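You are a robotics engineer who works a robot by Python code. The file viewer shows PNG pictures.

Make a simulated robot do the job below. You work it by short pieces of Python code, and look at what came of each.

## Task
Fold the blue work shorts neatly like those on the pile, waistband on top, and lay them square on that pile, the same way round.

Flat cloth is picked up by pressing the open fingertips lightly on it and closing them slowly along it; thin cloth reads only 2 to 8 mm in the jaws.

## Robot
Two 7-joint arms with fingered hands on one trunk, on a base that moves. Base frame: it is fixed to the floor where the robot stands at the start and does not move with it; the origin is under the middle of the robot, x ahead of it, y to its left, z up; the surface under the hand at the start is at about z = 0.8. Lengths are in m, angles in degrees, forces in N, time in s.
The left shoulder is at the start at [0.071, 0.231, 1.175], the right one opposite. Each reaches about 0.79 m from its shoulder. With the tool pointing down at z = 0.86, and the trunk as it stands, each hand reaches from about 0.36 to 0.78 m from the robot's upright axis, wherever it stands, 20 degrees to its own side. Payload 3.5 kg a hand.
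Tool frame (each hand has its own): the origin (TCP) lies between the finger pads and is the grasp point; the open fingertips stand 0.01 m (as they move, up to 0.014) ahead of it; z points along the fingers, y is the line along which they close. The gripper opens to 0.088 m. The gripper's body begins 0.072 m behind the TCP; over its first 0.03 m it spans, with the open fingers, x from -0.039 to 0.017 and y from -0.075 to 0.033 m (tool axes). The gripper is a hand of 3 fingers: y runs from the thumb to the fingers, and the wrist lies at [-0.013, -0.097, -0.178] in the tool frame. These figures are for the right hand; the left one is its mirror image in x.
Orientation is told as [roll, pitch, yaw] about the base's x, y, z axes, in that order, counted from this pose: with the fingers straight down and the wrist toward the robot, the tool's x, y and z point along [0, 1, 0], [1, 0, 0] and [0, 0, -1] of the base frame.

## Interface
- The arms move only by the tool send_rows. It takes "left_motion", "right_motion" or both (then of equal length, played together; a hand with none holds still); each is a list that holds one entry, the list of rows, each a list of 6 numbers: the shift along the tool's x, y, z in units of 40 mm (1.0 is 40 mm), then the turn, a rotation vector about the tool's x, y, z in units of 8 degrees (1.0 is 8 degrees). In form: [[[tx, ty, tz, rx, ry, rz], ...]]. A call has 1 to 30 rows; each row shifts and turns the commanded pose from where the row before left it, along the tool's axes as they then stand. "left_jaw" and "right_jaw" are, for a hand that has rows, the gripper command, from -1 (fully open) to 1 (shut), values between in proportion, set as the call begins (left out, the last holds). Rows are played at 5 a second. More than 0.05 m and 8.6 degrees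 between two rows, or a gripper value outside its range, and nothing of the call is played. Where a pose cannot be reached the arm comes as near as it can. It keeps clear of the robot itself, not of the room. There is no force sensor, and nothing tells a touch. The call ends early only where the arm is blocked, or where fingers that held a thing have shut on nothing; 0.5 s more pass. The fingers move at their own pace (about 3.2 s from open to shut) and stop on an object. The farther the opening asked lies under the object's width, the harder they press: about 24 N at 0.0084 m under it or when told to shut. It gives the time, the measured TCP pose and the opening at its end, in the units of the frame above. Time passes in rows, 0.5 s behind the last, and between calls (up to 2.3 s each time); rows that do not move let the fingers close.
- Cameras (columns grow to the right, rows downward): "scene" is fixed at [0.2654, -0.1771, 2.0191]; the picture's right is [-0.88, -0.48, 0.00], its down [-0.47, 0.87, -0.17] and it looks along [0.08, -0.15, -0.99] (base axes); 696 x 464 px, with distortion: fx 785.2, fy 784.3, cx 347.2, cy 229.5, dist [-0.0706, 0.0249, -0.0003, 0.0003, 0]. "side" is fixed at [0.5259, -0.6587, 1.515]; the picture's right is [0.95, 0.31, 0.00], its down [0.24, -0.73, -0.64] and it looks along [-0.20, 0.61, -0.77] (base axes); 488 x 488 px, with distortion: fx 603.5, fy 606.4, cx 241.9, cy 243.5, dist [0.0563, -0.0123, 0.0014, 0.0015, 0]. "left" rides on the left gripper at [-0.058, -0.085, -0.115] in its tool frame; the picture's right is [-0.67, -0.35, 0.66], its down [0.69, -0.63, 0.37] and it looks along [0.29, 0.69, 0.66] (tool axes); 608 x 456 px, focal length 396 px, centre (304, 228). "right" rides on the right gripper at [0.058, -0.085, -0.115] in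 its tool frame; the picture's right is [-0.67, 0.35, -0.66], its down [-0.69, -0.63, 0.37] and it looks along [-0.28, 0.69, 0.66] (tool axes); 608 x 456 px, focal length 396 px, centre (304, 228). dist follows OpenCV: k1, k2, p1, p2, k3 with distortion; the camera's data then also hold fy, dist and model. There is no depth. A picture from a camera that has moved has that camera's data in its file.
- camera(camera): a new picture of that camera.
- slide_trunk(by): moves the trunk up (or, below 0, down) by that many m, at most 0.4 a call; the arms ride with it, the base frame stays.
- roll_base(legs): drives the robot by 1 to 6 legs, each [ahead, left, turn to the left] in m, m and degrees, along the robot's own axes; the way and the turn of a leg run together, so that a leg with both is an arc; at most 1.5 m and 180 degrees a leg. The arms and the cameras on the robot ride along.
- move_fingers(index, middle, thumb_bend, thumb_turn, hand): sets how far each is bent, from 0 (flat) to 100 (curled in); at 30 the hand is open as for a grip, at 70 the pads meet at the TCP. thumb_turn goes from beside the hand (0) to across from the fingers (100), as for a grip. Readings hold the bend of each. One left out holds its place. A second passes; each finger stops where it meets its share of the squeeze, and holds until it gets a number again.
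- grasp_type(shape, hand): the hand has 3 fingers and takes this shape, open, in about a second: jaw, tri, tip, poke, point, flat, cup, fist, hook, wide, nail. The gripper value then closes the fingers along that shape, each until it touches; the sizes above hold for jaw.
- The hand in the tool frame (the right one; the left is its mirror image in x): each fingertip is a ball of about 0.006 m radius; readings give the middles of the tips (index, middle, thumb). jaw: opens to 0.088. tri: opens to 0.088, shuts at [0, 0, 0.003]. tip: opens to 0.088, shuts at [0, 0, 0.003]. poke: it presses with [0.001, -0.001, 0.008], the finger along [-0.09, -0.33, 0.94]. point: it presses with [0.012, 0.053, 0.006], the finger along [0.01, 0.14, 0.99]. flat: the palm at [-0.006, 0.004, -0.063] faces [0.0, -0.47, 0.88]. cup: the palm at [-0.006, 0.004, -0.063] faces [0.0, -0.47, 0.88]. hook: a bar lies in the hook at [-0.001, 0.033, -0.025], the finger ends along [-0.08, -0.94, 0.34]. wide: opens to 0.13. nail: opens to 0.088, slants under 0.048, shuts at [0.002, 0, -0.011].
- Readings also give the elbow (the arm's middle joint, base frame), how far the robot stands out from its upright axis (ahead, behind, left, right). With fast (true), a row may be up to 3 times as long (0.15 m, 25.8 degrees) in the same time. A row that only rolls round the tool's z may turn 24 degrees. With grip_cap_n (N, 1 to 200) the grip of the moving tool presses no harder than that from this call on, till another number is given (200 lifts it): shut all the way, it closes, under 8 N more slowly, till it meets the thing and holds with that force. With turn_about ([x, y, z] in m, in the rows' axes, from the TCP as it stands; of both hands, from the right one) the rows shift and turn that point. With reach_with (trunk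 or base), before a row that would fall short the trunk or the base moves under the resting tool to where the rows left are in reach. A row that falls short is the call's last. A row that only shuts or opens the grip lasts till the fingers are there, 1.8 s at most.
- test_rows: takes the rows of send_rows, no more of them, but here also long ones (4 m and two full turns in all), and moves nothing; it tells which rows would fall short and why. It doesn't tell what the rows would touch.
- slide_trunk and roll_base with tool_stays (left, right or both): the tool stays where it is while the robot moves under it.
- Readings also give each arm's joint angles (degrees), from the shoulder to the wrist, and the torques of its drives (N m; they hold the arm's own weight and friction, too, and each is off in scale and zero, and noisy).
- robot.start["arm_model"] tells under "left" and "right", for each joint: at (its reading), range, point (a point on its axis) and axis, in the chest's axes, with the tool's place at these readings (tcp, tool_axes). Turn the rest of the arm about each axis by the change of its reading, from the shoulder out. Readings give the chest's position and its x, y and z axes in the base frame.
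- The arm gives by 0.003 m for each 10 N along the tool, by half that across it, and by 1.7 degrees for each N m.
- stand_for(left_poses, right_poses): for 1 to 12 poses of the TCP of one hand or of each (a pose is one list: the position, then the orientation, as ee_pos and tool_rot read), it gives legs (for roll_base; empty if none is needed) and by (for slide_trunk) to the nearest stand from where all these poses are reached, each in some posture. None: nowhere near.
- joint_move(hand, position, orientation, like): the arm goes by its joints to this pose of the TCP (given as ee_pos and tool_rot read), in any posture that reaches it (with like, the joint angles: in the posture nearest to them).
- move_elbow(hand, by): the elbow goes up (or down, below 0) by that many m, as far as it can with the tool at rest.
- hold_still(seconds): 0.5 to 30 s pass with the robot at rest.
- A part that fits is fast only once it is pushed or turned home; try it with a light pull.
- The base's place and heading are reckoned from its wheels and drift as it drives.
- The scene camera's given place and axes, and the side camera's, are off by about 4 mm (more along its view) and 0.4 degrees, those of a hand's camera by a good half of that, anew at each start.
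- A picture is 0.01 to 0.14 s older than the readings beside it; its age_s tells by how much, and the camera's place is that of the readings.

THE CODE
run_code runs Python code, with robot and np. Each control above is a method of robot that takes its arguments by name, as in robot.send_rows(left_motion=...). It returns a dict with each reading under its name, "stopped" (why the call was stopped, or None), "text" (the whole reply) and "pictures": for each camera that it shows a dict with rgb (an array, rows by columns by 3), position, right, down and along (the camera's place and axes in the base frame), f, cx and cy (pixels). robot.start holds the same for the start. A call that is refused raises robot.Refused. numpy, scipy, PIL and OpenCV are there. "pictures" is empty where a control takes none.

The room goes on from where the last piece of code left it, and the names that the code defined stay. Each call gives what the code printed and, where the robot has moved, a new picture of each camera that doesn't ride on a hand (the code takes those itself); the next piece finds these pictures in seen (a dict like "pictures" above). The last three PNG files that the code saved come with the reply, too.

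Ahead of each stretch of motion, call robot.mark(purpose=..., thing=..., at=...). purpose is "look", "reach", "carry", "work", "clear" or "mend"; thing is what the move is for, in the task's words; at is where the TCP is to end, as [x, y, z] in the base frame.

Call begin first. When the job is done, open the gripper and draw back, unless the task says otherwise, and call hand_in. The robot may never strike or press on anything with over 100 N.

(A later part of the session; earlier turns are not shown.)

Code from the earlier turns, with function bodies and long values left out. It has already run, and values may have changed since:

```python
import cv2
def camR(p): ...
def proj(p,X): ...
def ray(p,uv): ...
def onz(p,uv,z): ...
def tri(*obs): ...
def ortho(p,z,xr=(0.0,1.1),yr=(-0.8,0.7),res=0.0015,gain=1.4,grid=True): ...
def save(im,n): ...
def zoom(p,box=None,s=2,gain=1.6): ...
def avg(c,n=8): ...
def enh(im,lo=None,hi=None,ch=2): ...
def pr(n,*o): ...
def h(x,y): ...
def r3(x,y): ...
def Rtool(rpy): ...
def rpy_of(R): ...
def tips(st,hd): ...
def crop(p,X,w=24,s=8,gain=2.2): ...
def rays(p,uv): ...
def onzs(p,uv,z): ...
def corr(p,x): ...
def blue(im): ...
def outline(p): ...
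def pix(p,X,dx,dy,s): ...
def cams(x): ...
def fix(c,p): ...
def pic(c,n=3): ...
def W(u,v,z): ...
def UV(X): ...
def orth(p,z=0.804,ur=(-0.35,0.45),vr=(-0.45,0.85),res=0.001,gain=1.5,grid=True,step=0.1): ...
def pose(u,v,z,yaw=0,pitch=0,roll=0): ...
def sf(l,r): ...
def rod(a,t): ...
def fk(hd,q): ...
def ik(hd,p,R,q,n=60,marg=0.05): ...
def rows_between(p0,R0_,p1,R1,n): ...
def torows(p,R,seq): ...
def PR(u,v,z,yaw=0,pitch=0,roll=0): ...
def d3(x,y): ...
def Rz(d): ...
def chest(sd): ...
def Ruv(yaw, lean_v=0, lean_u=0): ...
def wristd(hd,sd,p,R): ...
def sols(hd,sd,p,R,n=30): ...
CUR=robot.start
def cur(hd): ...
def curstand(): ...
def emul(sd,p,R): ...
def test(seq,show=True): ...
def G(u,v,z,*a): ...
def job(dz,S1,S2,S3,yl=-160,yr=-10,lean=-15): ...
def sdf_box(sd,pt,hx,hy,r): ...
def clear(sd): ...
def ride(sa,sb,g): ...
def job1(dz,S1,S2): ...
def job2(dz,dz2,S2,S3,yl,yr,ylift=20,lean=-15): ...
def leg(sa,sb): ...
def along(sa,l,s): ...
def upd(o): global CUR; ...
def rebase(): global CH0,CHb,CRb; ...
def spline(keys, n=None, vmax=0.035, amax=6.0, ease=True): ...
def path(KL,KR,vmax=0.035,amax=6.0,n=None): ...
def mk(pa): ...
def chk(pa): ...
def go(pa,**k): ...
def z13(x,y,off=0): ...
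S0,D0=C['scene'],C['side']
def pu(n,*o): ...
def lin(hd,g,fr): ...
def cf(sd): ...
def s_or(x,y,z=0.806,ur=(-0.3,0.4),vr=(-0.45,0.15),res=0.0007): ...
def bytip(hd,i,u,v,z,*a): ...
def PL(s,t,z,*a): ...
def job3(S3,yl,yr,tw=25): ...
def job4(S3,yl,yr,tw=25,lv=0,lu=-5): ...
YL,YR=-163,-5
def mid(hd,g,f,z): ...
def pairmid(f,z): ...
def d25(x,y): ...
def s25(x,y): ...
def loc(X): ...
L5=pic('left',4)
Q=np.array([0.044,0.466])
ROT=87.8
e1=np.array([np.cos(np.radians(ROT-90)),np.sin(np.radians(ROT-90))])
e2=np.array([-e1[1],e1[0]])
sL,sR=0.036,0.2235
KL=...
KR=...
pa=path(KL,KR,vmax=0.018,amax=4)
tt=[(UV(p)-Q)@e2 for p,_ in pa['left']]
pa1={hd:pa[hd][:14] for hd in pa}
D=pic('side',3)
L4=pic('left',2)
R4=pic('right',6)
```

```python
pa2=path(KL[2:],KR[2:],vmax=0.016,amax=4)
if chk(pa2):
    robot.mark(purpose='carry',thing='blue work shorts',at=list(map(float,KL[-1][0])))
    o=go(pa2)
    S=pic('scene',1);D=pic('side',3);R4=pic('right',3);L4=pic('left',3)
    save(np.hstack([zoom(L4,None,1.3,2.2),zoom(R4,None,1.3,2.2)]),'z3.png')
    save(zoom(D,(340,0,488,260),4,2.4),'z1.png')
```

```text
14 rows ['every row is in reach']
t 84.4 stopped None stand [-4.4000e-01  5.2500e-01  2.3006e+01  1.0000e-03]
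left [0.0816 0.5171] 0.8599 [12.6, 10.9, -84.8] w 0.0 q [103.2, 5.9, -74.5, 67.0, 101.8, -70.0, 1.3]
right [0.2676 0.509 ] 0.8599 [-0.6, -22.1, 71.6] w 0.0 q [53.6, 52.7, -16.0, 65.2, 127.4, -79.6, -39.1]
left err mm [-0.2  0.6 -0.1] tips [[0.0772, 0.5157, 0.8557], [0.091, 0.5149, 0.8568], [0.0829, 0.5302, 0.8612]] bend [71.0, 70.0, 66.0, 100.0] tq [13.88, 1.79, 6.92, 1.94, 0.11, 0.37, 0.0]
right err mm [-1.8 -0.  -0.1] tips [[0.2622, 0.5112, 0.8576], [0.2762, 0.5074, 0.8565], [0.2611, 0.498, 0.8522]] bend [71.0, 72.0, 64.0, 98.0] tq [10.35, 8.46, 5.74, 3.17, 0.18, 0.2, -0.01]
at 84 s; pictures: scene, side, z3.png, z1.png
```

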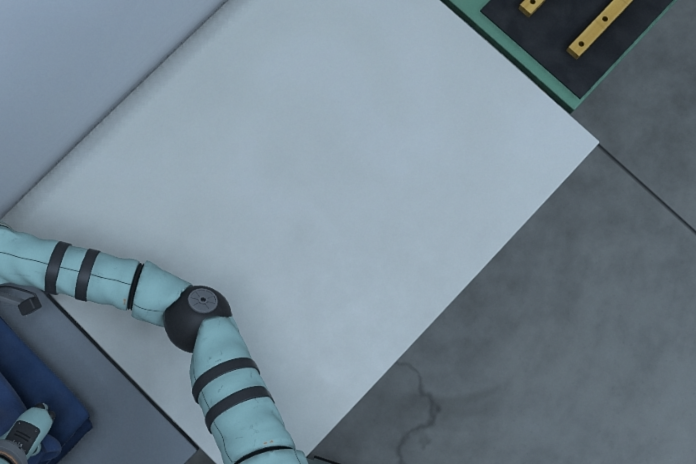

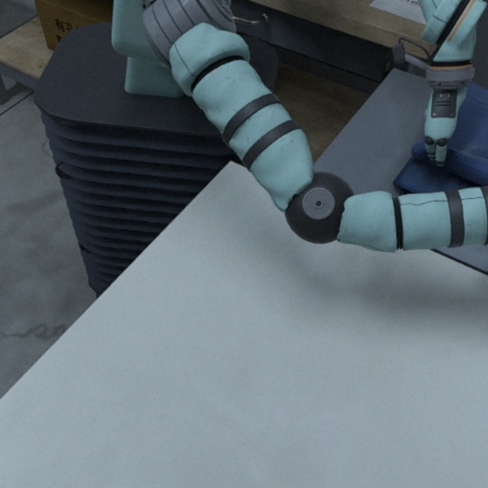

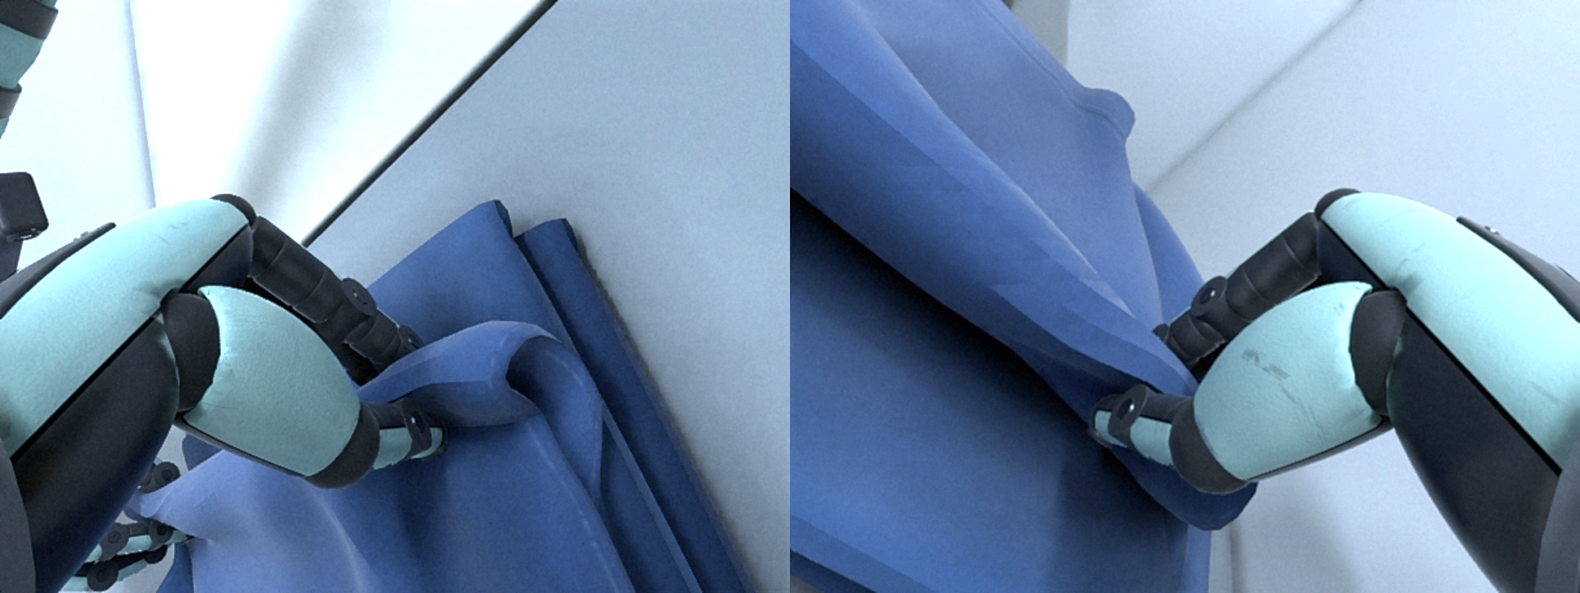

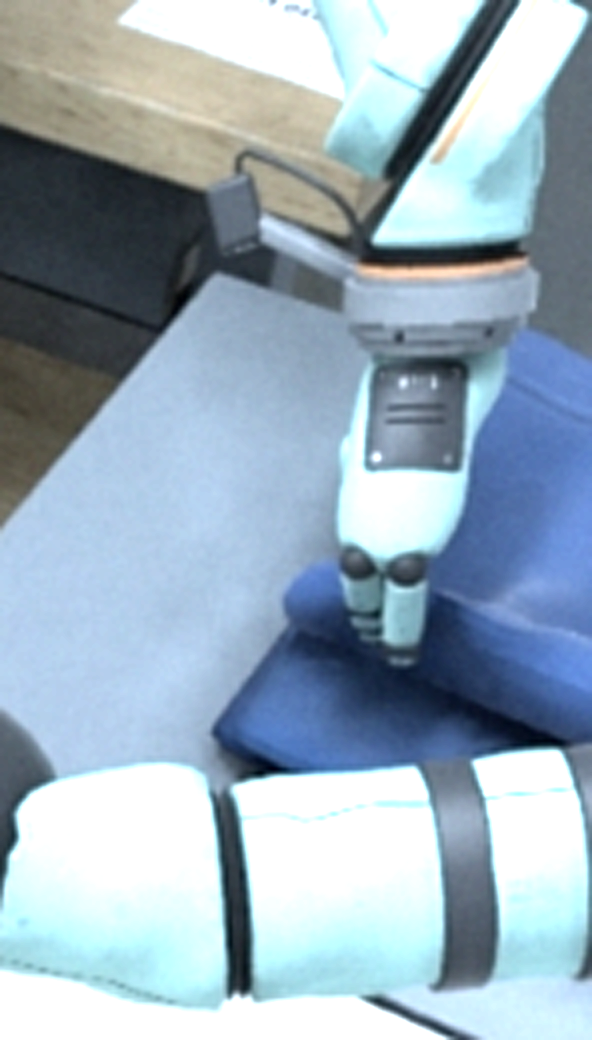

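```python
L6,R6=L4,R4
def PQ(X): q=UV(X)-Q; return np.round([q@e1,q@e2,X[2]],4)
X,e=tri((L5,z13(543,131)),(L6,z13(497,201))); print('pile NR top',PQ(X),e)
X,e=tri((L5,z13(568,140)),(L6,z13(563,220))); print('pile NR low',PQ(X),e)
def d4(x,y): return (340+(x+0.5)/4-0.5,(y+0.5)/4-0.5)
for z in (0.85,0.86,0.87,0.88): print(z,'apex near end',PQ(onz(L6,z13(540,325),z)),PQ(onz(D,d4(290,590),z)))
for z in (0.835,0.845): print(z,'near edge',PQ(onz(L6,z13(630,590),z)),'waist R',PQ(onz(R6,z13(1090,88,790),z)),PQ(onz(R6,z13(1135,115,790),z)),PQ(onz(R6,z13(1010,0,790),z)),'waist D',PQ(onz(D,d4(530,330),z)),PQ(onz(D,d4(590,357),z)), 'seam',PQ(onz(D,d4(590,422),z)))
print('pile waist edge D0',PQ(onz(D0,(488,107),0.828)),'seam',PQ(onz(D0,(488,121),0.828)))
TLn=tips(CUR,'left')
save(np.hstack([crop(D,X,24,8,2.4) for X in TLn]),'z1.png')
save(np.hstack([orth(p,0.84,(-0.02,0.42),(0.42,0.82),0.0007,2.4,step=0.05) for p in (L6,R6)]),'z2.png')
save(zoom(S,(0,280,140,464),5,2.4),'z3.png')
```

```text
pile NR top [ 1.600e-03 -3.000e-04  8.297e-01] [7.941474928541256e-05, 7.941474928531383e-05]
pile NR low [-0.0094  0.0108  0.8108] [0.0008067167434397228, 0.0008067167434399816]
0.85 apex near end [-0.0034  0.0502  0.85  ] [-0.0035  0.0674  0.85  ]
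0.86 apex near end [-0.0081  0.0532  0.86  ] [-0.0011  0.0555  0.86  ]
0.87 apex near end [-0.0129  0.0561  0.87  ] [0.0014 0.0436 0.87  ]
0.88 apex near end [-0.0177  0.0591  0.88  ] [0.0039 0.0317 0.88  ]
0.835 near edge [0.0115 0.1162 0.835 ] waist R [0.1446 0.351  0.835 ] [0.1848 0.4073 0.835 ] [0.067  0.3521 0.835 ] waist D [0.0176 0.3118 0.835 ] [0.0474 0.306  0.835 ] seam [0.0625 0.2596 0.835 ]
0.845 near edge [0.0062 0.1141 0.845 ] waist R [0.1456 0.3091 0.845 ] [0.1818 0.3598 0.845 ] [0.0759 0.3101 0.845 ] waist D [0.0198 0.2965 0.845 ] [0.0491 0.2908 0.845 ] seam [0.0639 0.2451 0.845 ]
pile waist edge D0 [0.0645 0.2653 0.828 ] seam [0.0768 0.2271 0.828 ]
at 84 s; pictures: z1.png, z2.png, z3.png
```

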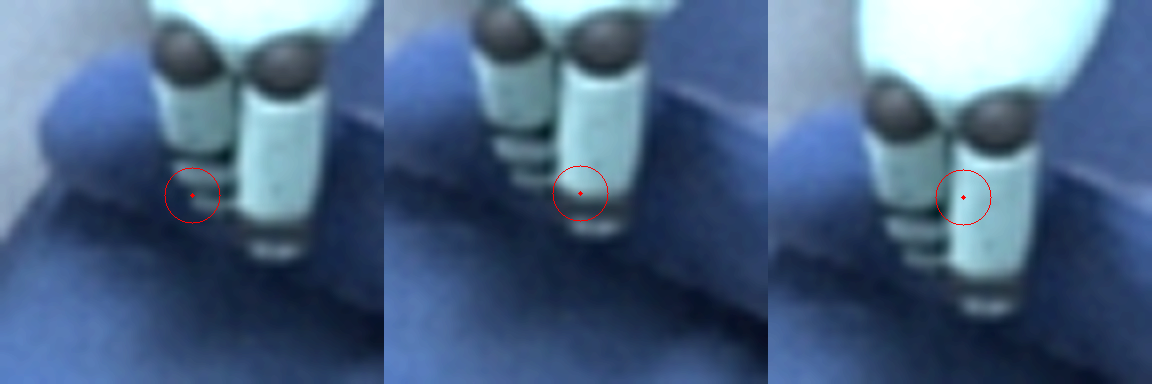

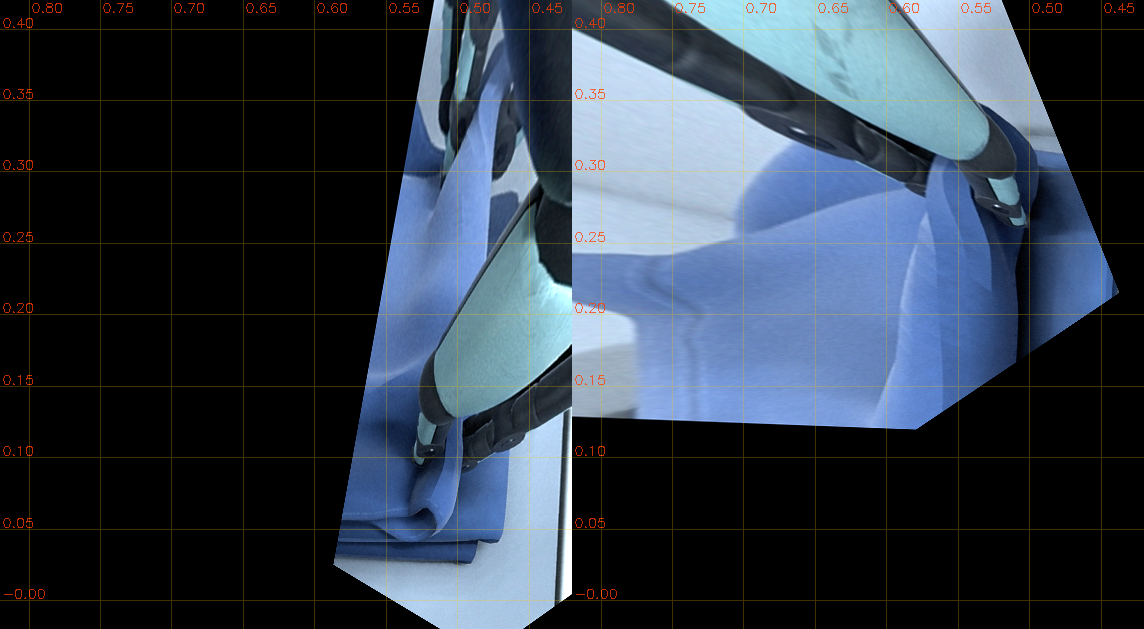

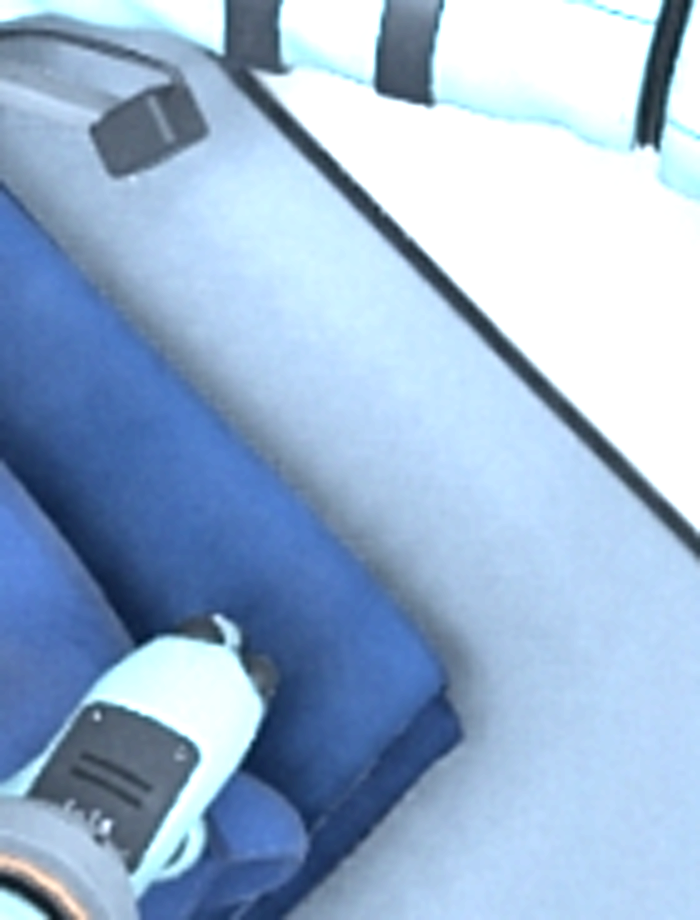

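```python
for lvL,lvR in ((-28,-32),(-22,-30),(-16,-30)):
    a,b=PL(sL-0.001,0.028,0.853,YL+ROT,lvL,-9),PL(sR-0.001,0.028,0.855,YR+ROT,lvR,-2)
    pa=path([a],[b],vmax=0.008,amax=3)
    if chk(pa): break
else: raise SystemExit
print(lvL,lvR)
robot.mark(purpose='carry',thing='blue work shorts',at=list(map(float,a[0])))
o=go(pa)
S=pic('scene',1);D=pic('side',3);R4=pic('right',3);L4=pic('left',3)
save(np.hstack([zoom(L4,None,1.3,2.2),zoom(R4,None,1.3,2.2)]),'z3.png')
save(zoom(D,(340,0,488,260),4,2.4),'z1.png')
```

```text
7 rows ["left hand would fall short: row 6 (row 6: the arm would meet the robot's body; short by 0.004 m and 2.0 degrees; no clear posture reaches the last pose from here; it does with the base 0.1 m ahead and 0.0 to the left; it does with the tool turned by [-9.0, -10.0, -7.0] degrees about the base axes; with reach_with the robot looks for a place from which the rows are in reach)"]
5 rows ['every row is in reach']
-22 -30
t 85.9 stopped None stand [-4.4000e-01  5.2500e-01  2.3006e+01  2.0000e-03]
left [0.0796 0.493 ] 0.8535 [15.1, 18.6, -83.0] w 0.0 q [110.5, -2.5, -81.6, 57.2, 106.6, -71.7, 3.2]
right [0.2656 0.4857] 0.8555 [1.9, -30.4, 70.6] w 0.0 q [49.1, 51.4, -9.7, 61.1, 136.1, -82.5, -46.0]
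left err mm [-0.4  0.5  0.5] tips [[0.0752, 0.4922, 0.8492], [0.089, 0.4915, 0.8501], [0.0806, 0.5059, 0.8567]] bend [71.0, 70.0, 66.0, 100.0] tq [12.67, 1.54, 6.29, 1.13, 0.24, 0.41, -0.02]
right err mm [-1.7  0.6  0.5] tips [[0.2602, 0.4882, 0.8536], [0.2741, 0.4847, 0.8518], [0.259, 0.4759, 0.8464]] bend [70.0, 72.0, 64.0, 98.0] tq [8.73, 8.33, 4.53, 2.75, -0.18, -0.08, 0.01]
at 86 s; pictures: scene, side, z3.png, z1.png
```

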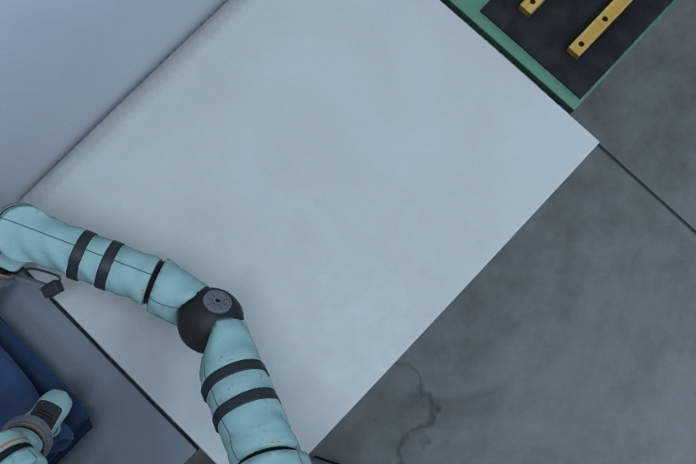

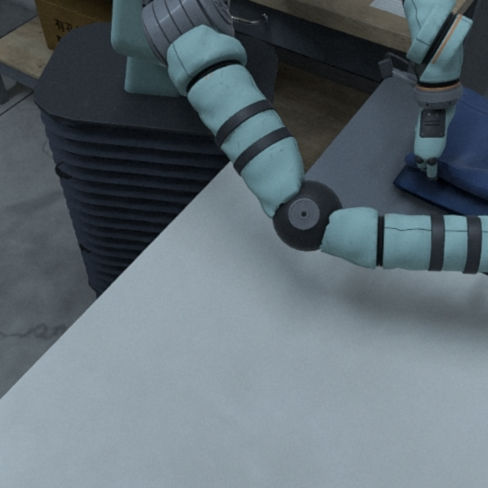

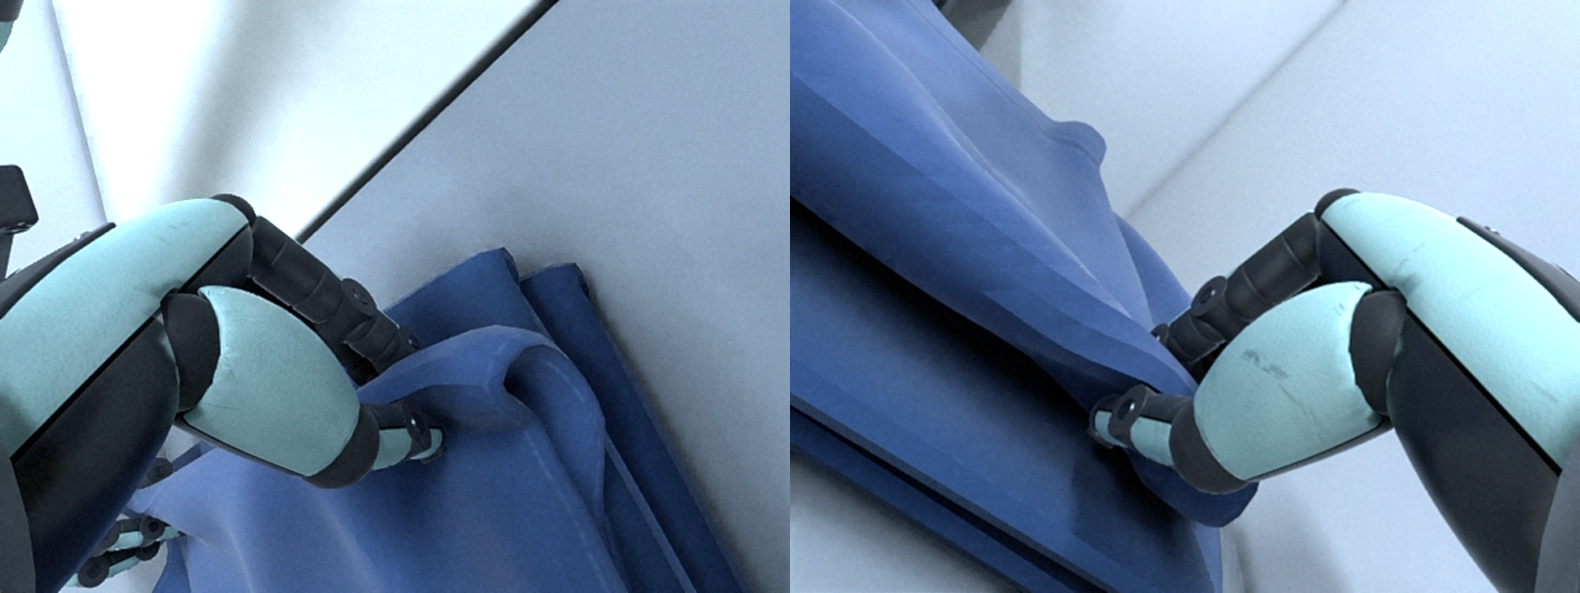

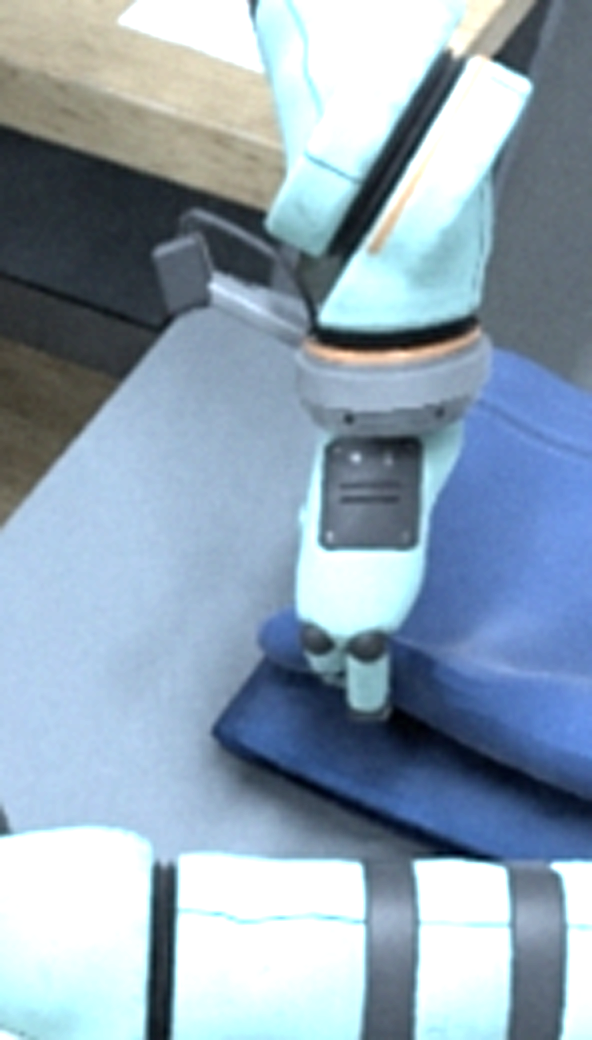

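```python
a,b=PL(sL-0.001,0.022,0.859,YL+ROT,-12,-9),PL(sR-0.001,0.022,0.86,YR+ROT,-16,-2)
fr=[0,0,0.1,0.25,0.45,0.65,0.85,1,1,1,1]
pa={'left':lin('left',a,fr),'right':lin('right',b,fr)}
if chk(pa):
    robot.mark(purpose='clear',thing='blue work shorts',at=list(map(float,a[0])))
    o=go(pa,left_jaw=-0.6,right_jaw=-0.6)
    S=pic('scene',1);D=pic('side',3);R4=pic('right',3);L4=pic('left',3)
    save(np.hstack([zoom(L4,None,1.3,2.2),zoom(R4,None,1.3,2.2)]),'z3.png')
    save(zoom(D,(340,0,488,260),4,2.4),'z1.png')
    save(zoom(S,(0,280,140,464),5,2.4),'z2.png')
```

```text
11 rows ['every row is in reach']
t 89.0 stopped None stand [-4.4000e-01  5.2500e-01  2.3006e+01  1.0000e-03]
left [0.0794 0.4865] 0.8593 [12.0, 9.2, -85.2] w 0.0689 q [108.8, 2.9, -81.3, 63.4, 107.3, -61.7, -0.8]
right [0.2655 0.4789] 0.8596 [0.2, -16.3, 70.9] w 0.0712 q [53.7, 56.5, -17.6, 66.1, 127.4, -83.4, -35.0]
left err mm [-0.4 -0.1  0.3] tips [[0.0864, 0.4472, 0.8489], [0.1003, 0.4511, 0.8527], [0.0675, 0.527, 0.8639]] bend [38.0, 38.0, 39.0, 99.0] tq [13.13, 2.54, 6.24, 0.73, -0.02, 0.21, -0.08]
right err mm [-1.8 -0.2 -0.4] tips [[0.2655, 0.5197, 0.868], [0.2797, 0.5183, 0.8684], [0.2599, 0.4404, 0.8452]] bend [38.0, 38.0, 37.0, 98.0] tq [10.12, 7.75, 6.37, 3.29, 0.33, 0.35, -0.01]
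at 89 s; pictures: scene, side, z3.png, z1.png, z2.png
```

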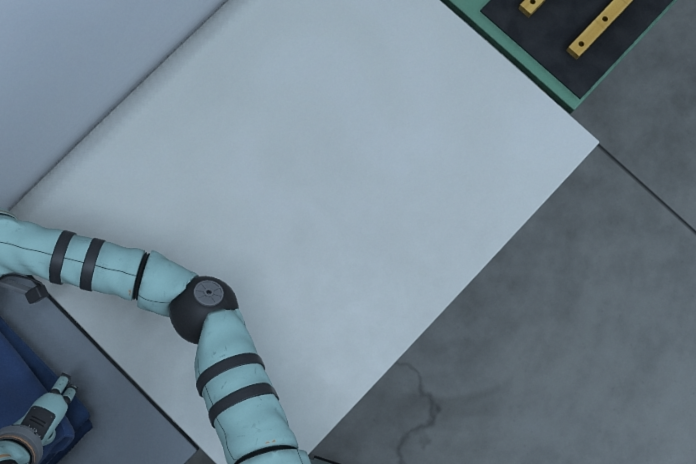

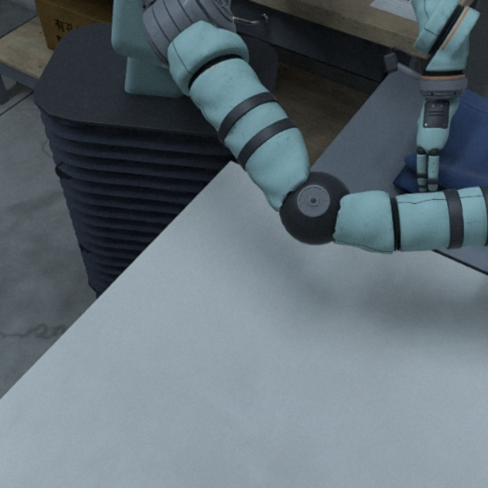

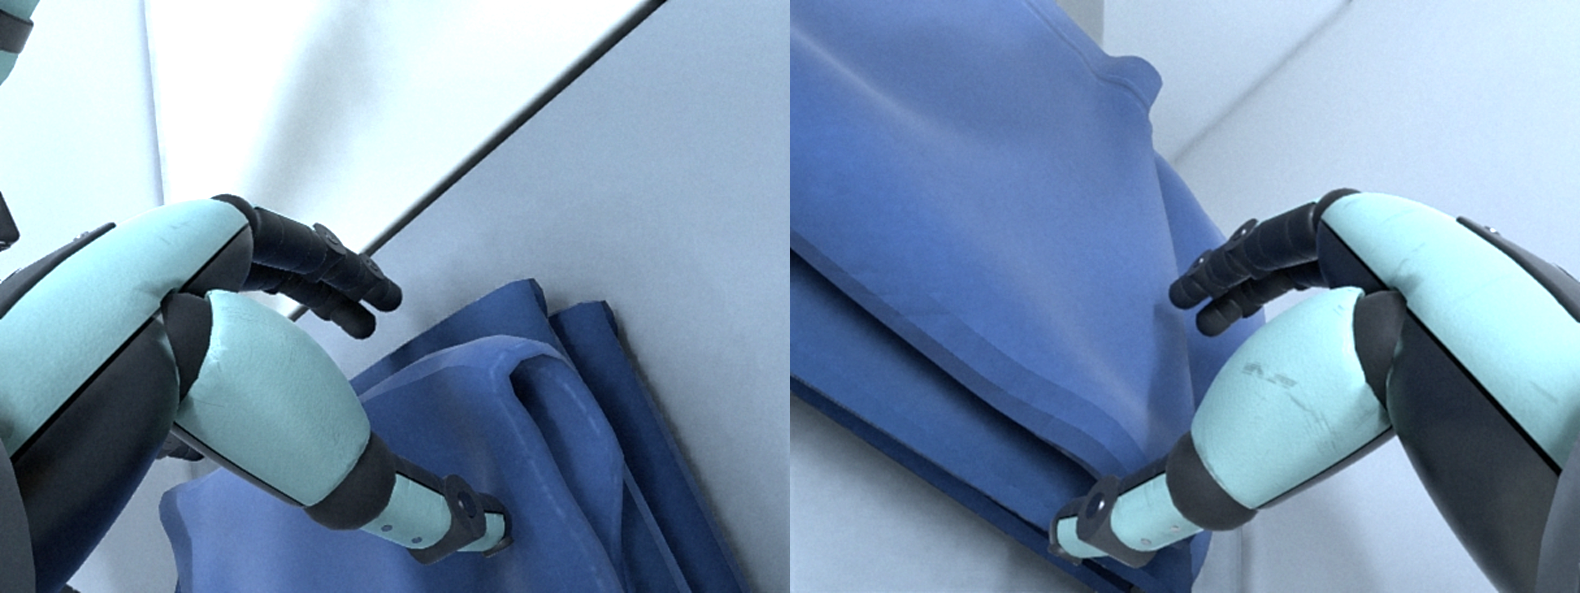

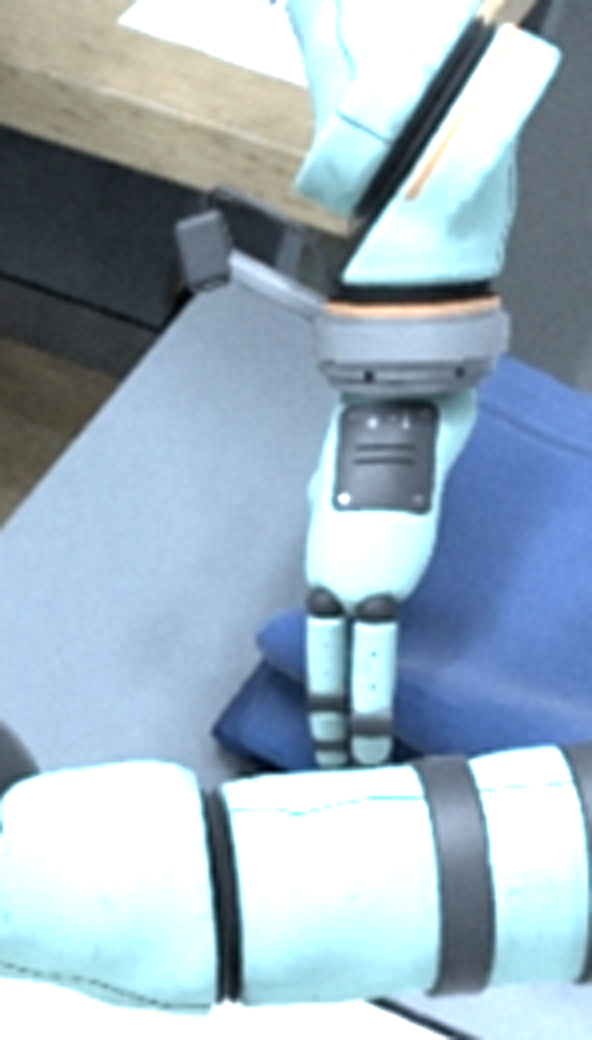

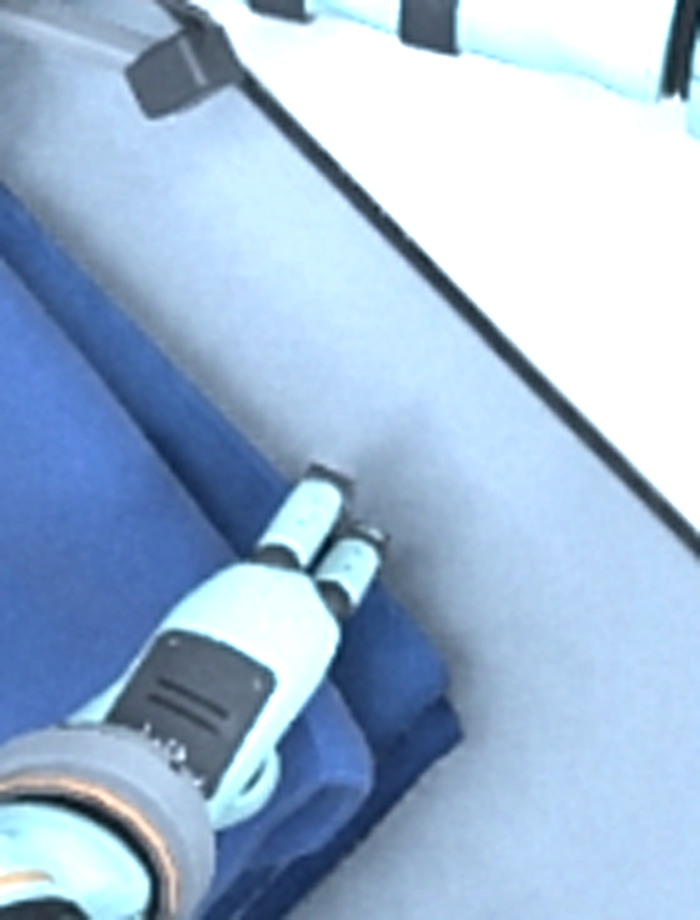

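```python
def campose(hd,g):
    ref={'left':(L4,cur('left')),'right':(R4,cur('right'))}[hd]; p,(t,R)=ref; M=g[1]@R.T
    q=dict(p); q['position']=g[0]+M@(p['position']-t)
    for k in ('right','down','along'): q[k]=M@p[k]
    return q
poly=np.array([[0,210],[90,175],[170,145],[260,175],[315,215],[290,265],[380,360],[400,420],[330,440],[130,330],[30,456],[0,456]],np.int32)
mL=np.ones((456,608),np.uint8); cv2.fillPoly(mL,[poly],0); MK={'left':mL,'right':mL[:,::-1]}
PTS=np.array([PL(s,t,0.845,0)[0] for s in np.linspace(-0.02,0.33,8) for t in np.linspace(-0.02,0.29,8)])
def vis(hd,g):
    uv=proj(campose(hd,g),PTS).round().astype(int); ok=(uv[:,0]>=0)&(uv[:,0]<608)&(uv[:,1]>=0)&(uv[:,1]<456)
    ok[ok]=MK[hd][uv[ok,1],uv[ok,0]]>0; return ok.mean()
sd=curstand()
for hd,us,vs,ys in (('left',(0,0.06,0.12),(0.6,0.7,0.8),(-75,-55,-35,-15)),('right',(0.02,0.1,0.18),(0.36,0.43,0.5),(10,30,50,70))):
    r=[(round(vis(hd,G(u,v,z,y,0,l)),2),u,v,z,y,l,round(float(wristd(hd,sd,*G(u,v,z,y,0,l))),2)) for u in us for v in vs for z in (1.0,1.06) for y in ys for l in (0,15)]
    print(hd,sorted(r,reverse=True)[:10])
```

```text
left [(np.float64(0.88), 0, 0.8, 1.06, -35, 0, 0.41), (np.float64(0.86), 0, 0.7, 1.06, -15, 0, 0.38), (np.float64(0.84), 0.06, 0.8, 1.06, -35, 15, 0.51), (np.float64(0.84), 0.06, 0.8, 1.06, -35, 0, 0.46), (np.float64(0.83), 0, 0.8, 1.06, -35, 15, 0.46), (np.float64(0.81), 0.12, 0.8, 1.06, -55, 0, 0.55), (np.float64(0.78), 0.12, 0.8, 1.06, -35, 15, 0.57), (np.float64(0.78), 0.12, 0.8, 1.06, -55, 15, 0.59), (np.float64(0.78), 0.06, 0.8, 1.06, -55, 0, 0.49), (np.float64(0.78), 0.06, 0.7, 1.06, -15, 0, 0.44)]
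right [(np.float64(0.89), 0.02, 0.43, 1.06, 30, 0, 0.25), (np.float64(0.88), 0.02, 0.5, 1.06, 10, 0, 0.27), (np.float64(0.86), 0.02, 0.43, 1.06, 30, 15, 0.3), (np.float64(0.84), 0.1, 0.43, 1.06, 30, 15, 0.37), (np.float64(0.84), 0.1, 0.36, 1.06, 50, 0, 0.35), (np.float64(0.83), 0.1, 0.43, 1.06, 50, 0, 0.34), (np.float64(0.83), 0.1, 0.36, 1.06, 50, 15, 0.39), (np.float64(0.83), 0.02, 0.36, 1.06, 30, 0, 0.26), (np.float64(0.8), 0.18, 0.36, 1.06, 70, 0, 0.45), (np.float64(0.8), 0.02, 0.5, 1.06, 10, 15, 0.32)]
at 89 s; pictures: none, as the robot has not moved
```

```python
pa=path([PL(sL-0.003,0.025,0.905,YL+ROT+3,-8,-7),G(0.03,0.76,1.06,-38,0,0)],[PL(sR-0.005,0.018,0.905,YR+ROT-3,-13,-2),G(0.12,0.38,1.05,52,0,5)],vmax=0.035,amax=6)
if chk(pa):
    robot.mark(purpose='clear',thing='blue work shorts',at=list(map(float,W(0.03,0.76,1.06))))
    o=go(pa,left_jaw=-1,right_jaw=-1)
    S=pic('scene',2);D=pic('side',4);R7=pic('right',5);L7=pic('left',5)
    save(np.hstack([zoom(L7,None,1.3,2.2),zoom(R7,None,1.3,2.2)]),'z3.png')
    save(zoom(D,(340,0,488,260),4,2.4),'z1.png')
    save(np.hstack([orth(p,0.84,(-0.04,0.44),(0.38,0.84),0.0006,2.4,step=0.05) for p in (L7,R7)]),'z2.png')
```

```text
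14 rows ['every row is in reach']
t 92.9 stopped None stand [-4.4000e-01  5.2500e-01  2.3006e+01  2.0000e-03]
left [0.0291 0.7599] 1.0609 [0.1, -0.1, -50.1] w 0.0825 q [114.7, 58.7, -73.5, 98.7, 125.9, -70.7, 26.2]
right [0.1175 0.3797] 1.0494 [3.8, 2.8, 40.2] w 0.0823 q [45.8, 113.8, -18.2, 110.4, 142.4, -72.3, 15.8]
left err mm [-0.9  0.1  0.9] tips [[0.0648, 0.7253, 1.0591], [0.0742, 0.7369, 1.058], [-0.0104, 0.7902, 1.0599]] bend [30.0, 30.0, 35.0, 97.0] tq [12.71, 0.91, 6.99, -0.59, -0.04, 0.33, -0.04]
right err mm [-2.5  0.3 -0.6] tips [[0.1424, 0.4212, 1.0451], [0.1548, 0.4137, 1.0431], [0.0871, 0.3399, 1.0509]] bend [31.0, 30.0, 34.0, 98.0] tq [4.62, 7.65, 7.06, -3.04, 0.08, 0.26, 0.01]
at 93 s; pictures: scene, side, z3.png, z1.png, z2.png
```

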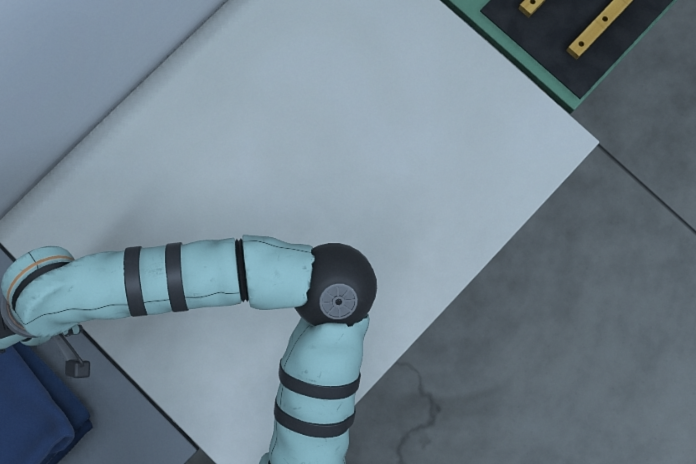

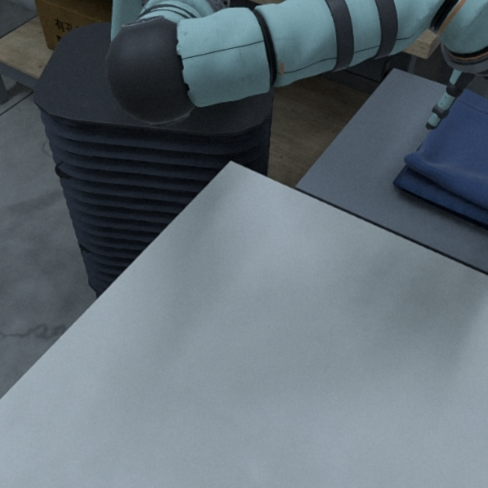

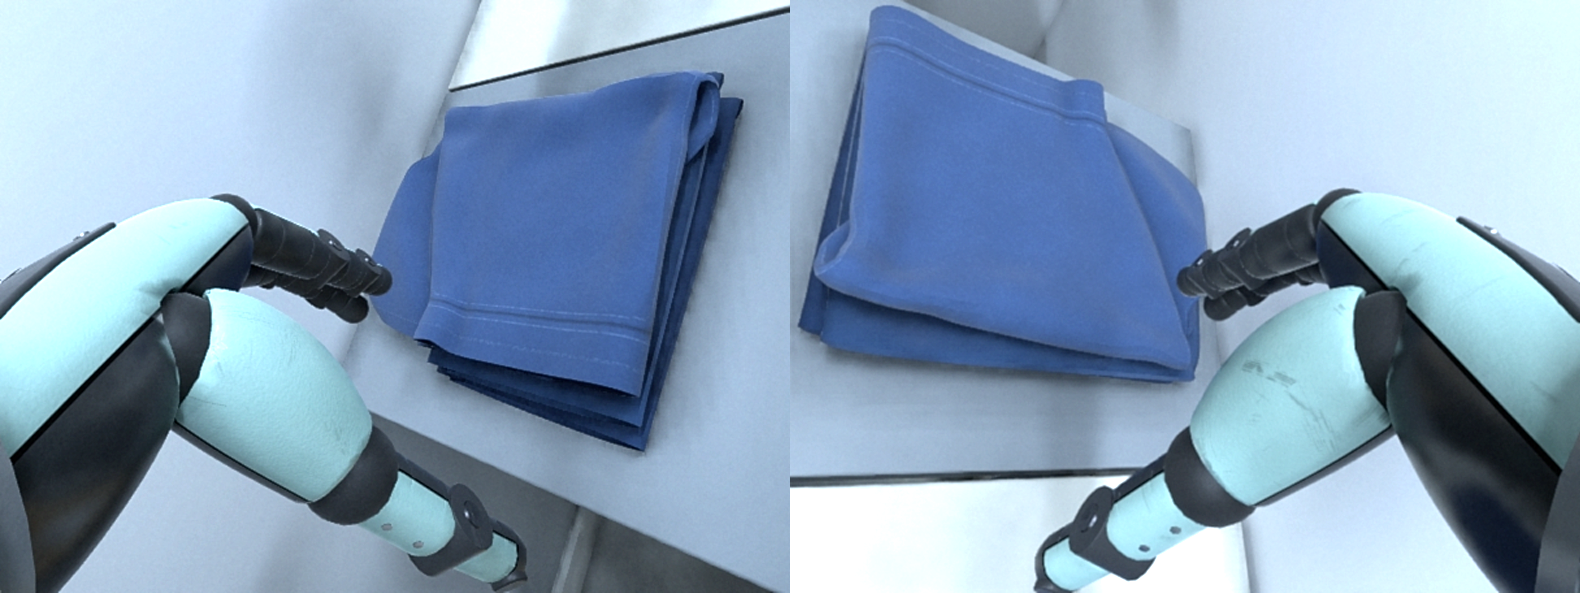

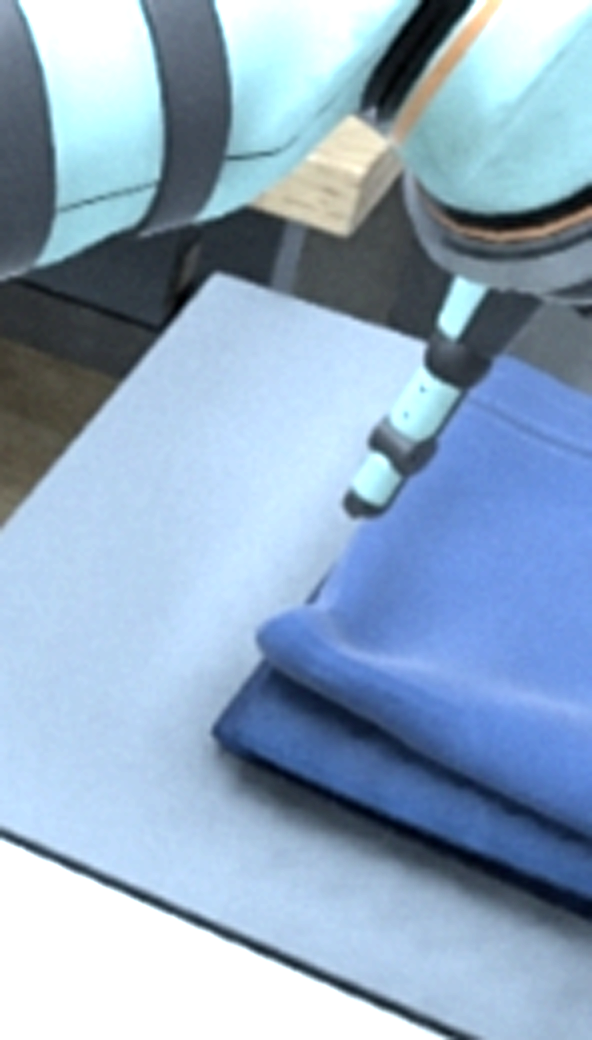

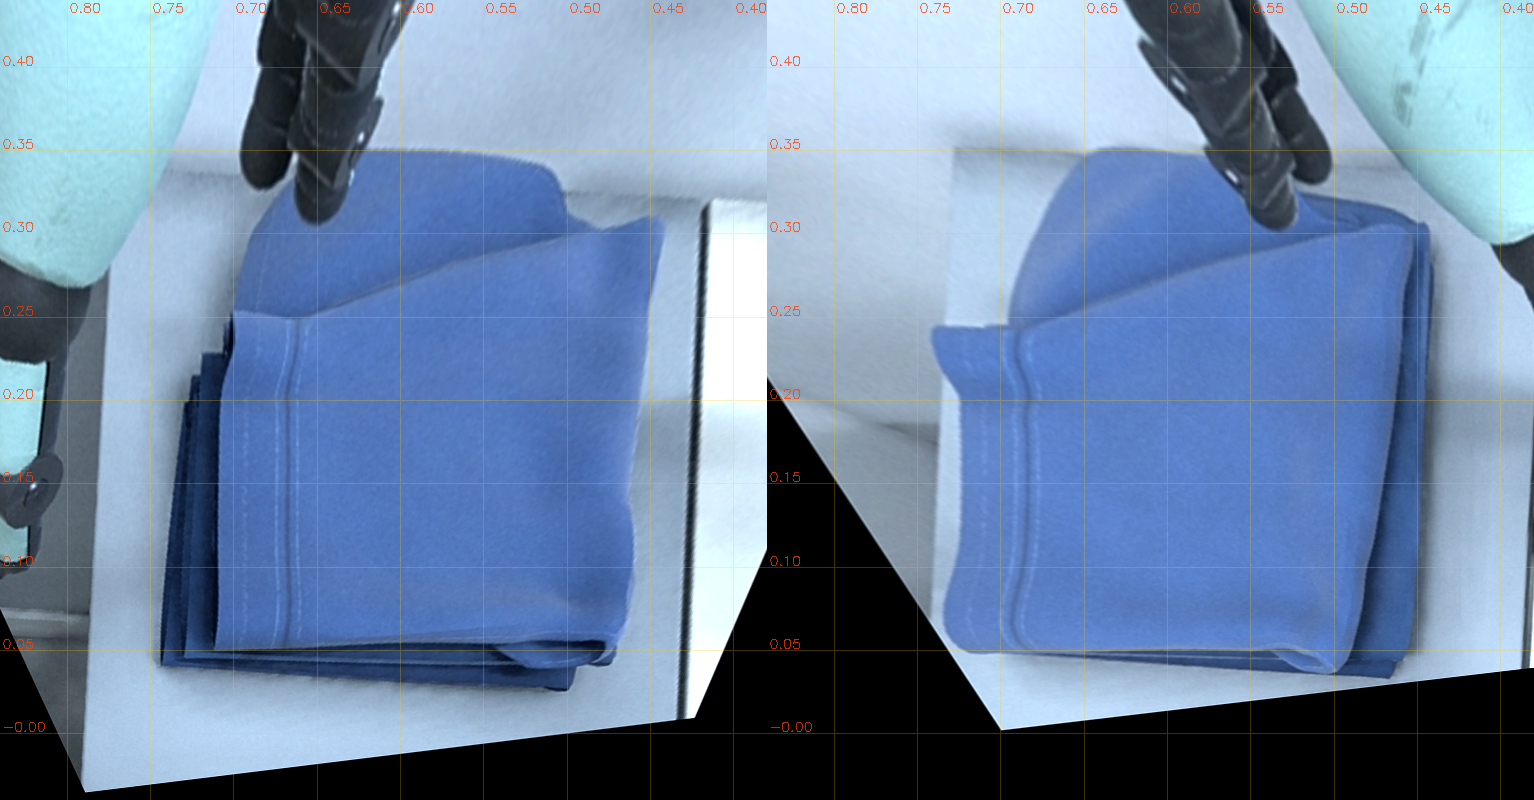

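```python
L7=pic('left',8);R7=pic('right',8)
save(zoom(L7,(240,50,440,330),5,2.6),'z1.png')
save(zoom(R7,(200,50,360,310),5,2.6),'z2.png')
save(zoom(L7,(300,230,530,360),6,3.0),'z3.png')
for n,a,b in [('waist near corner',(640,396),(878,8)),('waist far corner',(414,340),(1103,82)),('band seam near',(648,325),(868,45)),('band seam far',(432,302),(1107,122)),('fold near end',(712,76),(816,272)),('fold far end',(448,108),(1190,366))]:
    X,e=tri((L7,z13(*a)),(R7,z13(*b,790))); print(n,PQ(X),np.round(e,4))
print('pile top waist corner',PQ(onz(L7,z13(640,425),0.828)),'low',PQ(onz(L7,z13(645,450),0.812)))
```

```text
waist near corner [-0.0041  0.2472  0.8483] [0.0027 0.0027]
waist far corner [0.1713 0.2487 0.8696] [0.0016 0.0016]
band seam near [-0.0034  0.2033  0.8548] [0.0001 0.0001]
band seam far [0.1768 0.2116 0.8605] [0.0031 0.0031]
fold near end [-0.0058  0.0255  0.86  ] [0.0018 0.0018]
fold far end [ 0.2519 -0.0039  0.851 ] [0.0007 0.0007]
pile top waist corner [-0.0037  0.2617  0.828 ] low [-0.0047  0.2748  0.812 ]
at 93 s; pictures: z1.png, z2.png, z3.png
```

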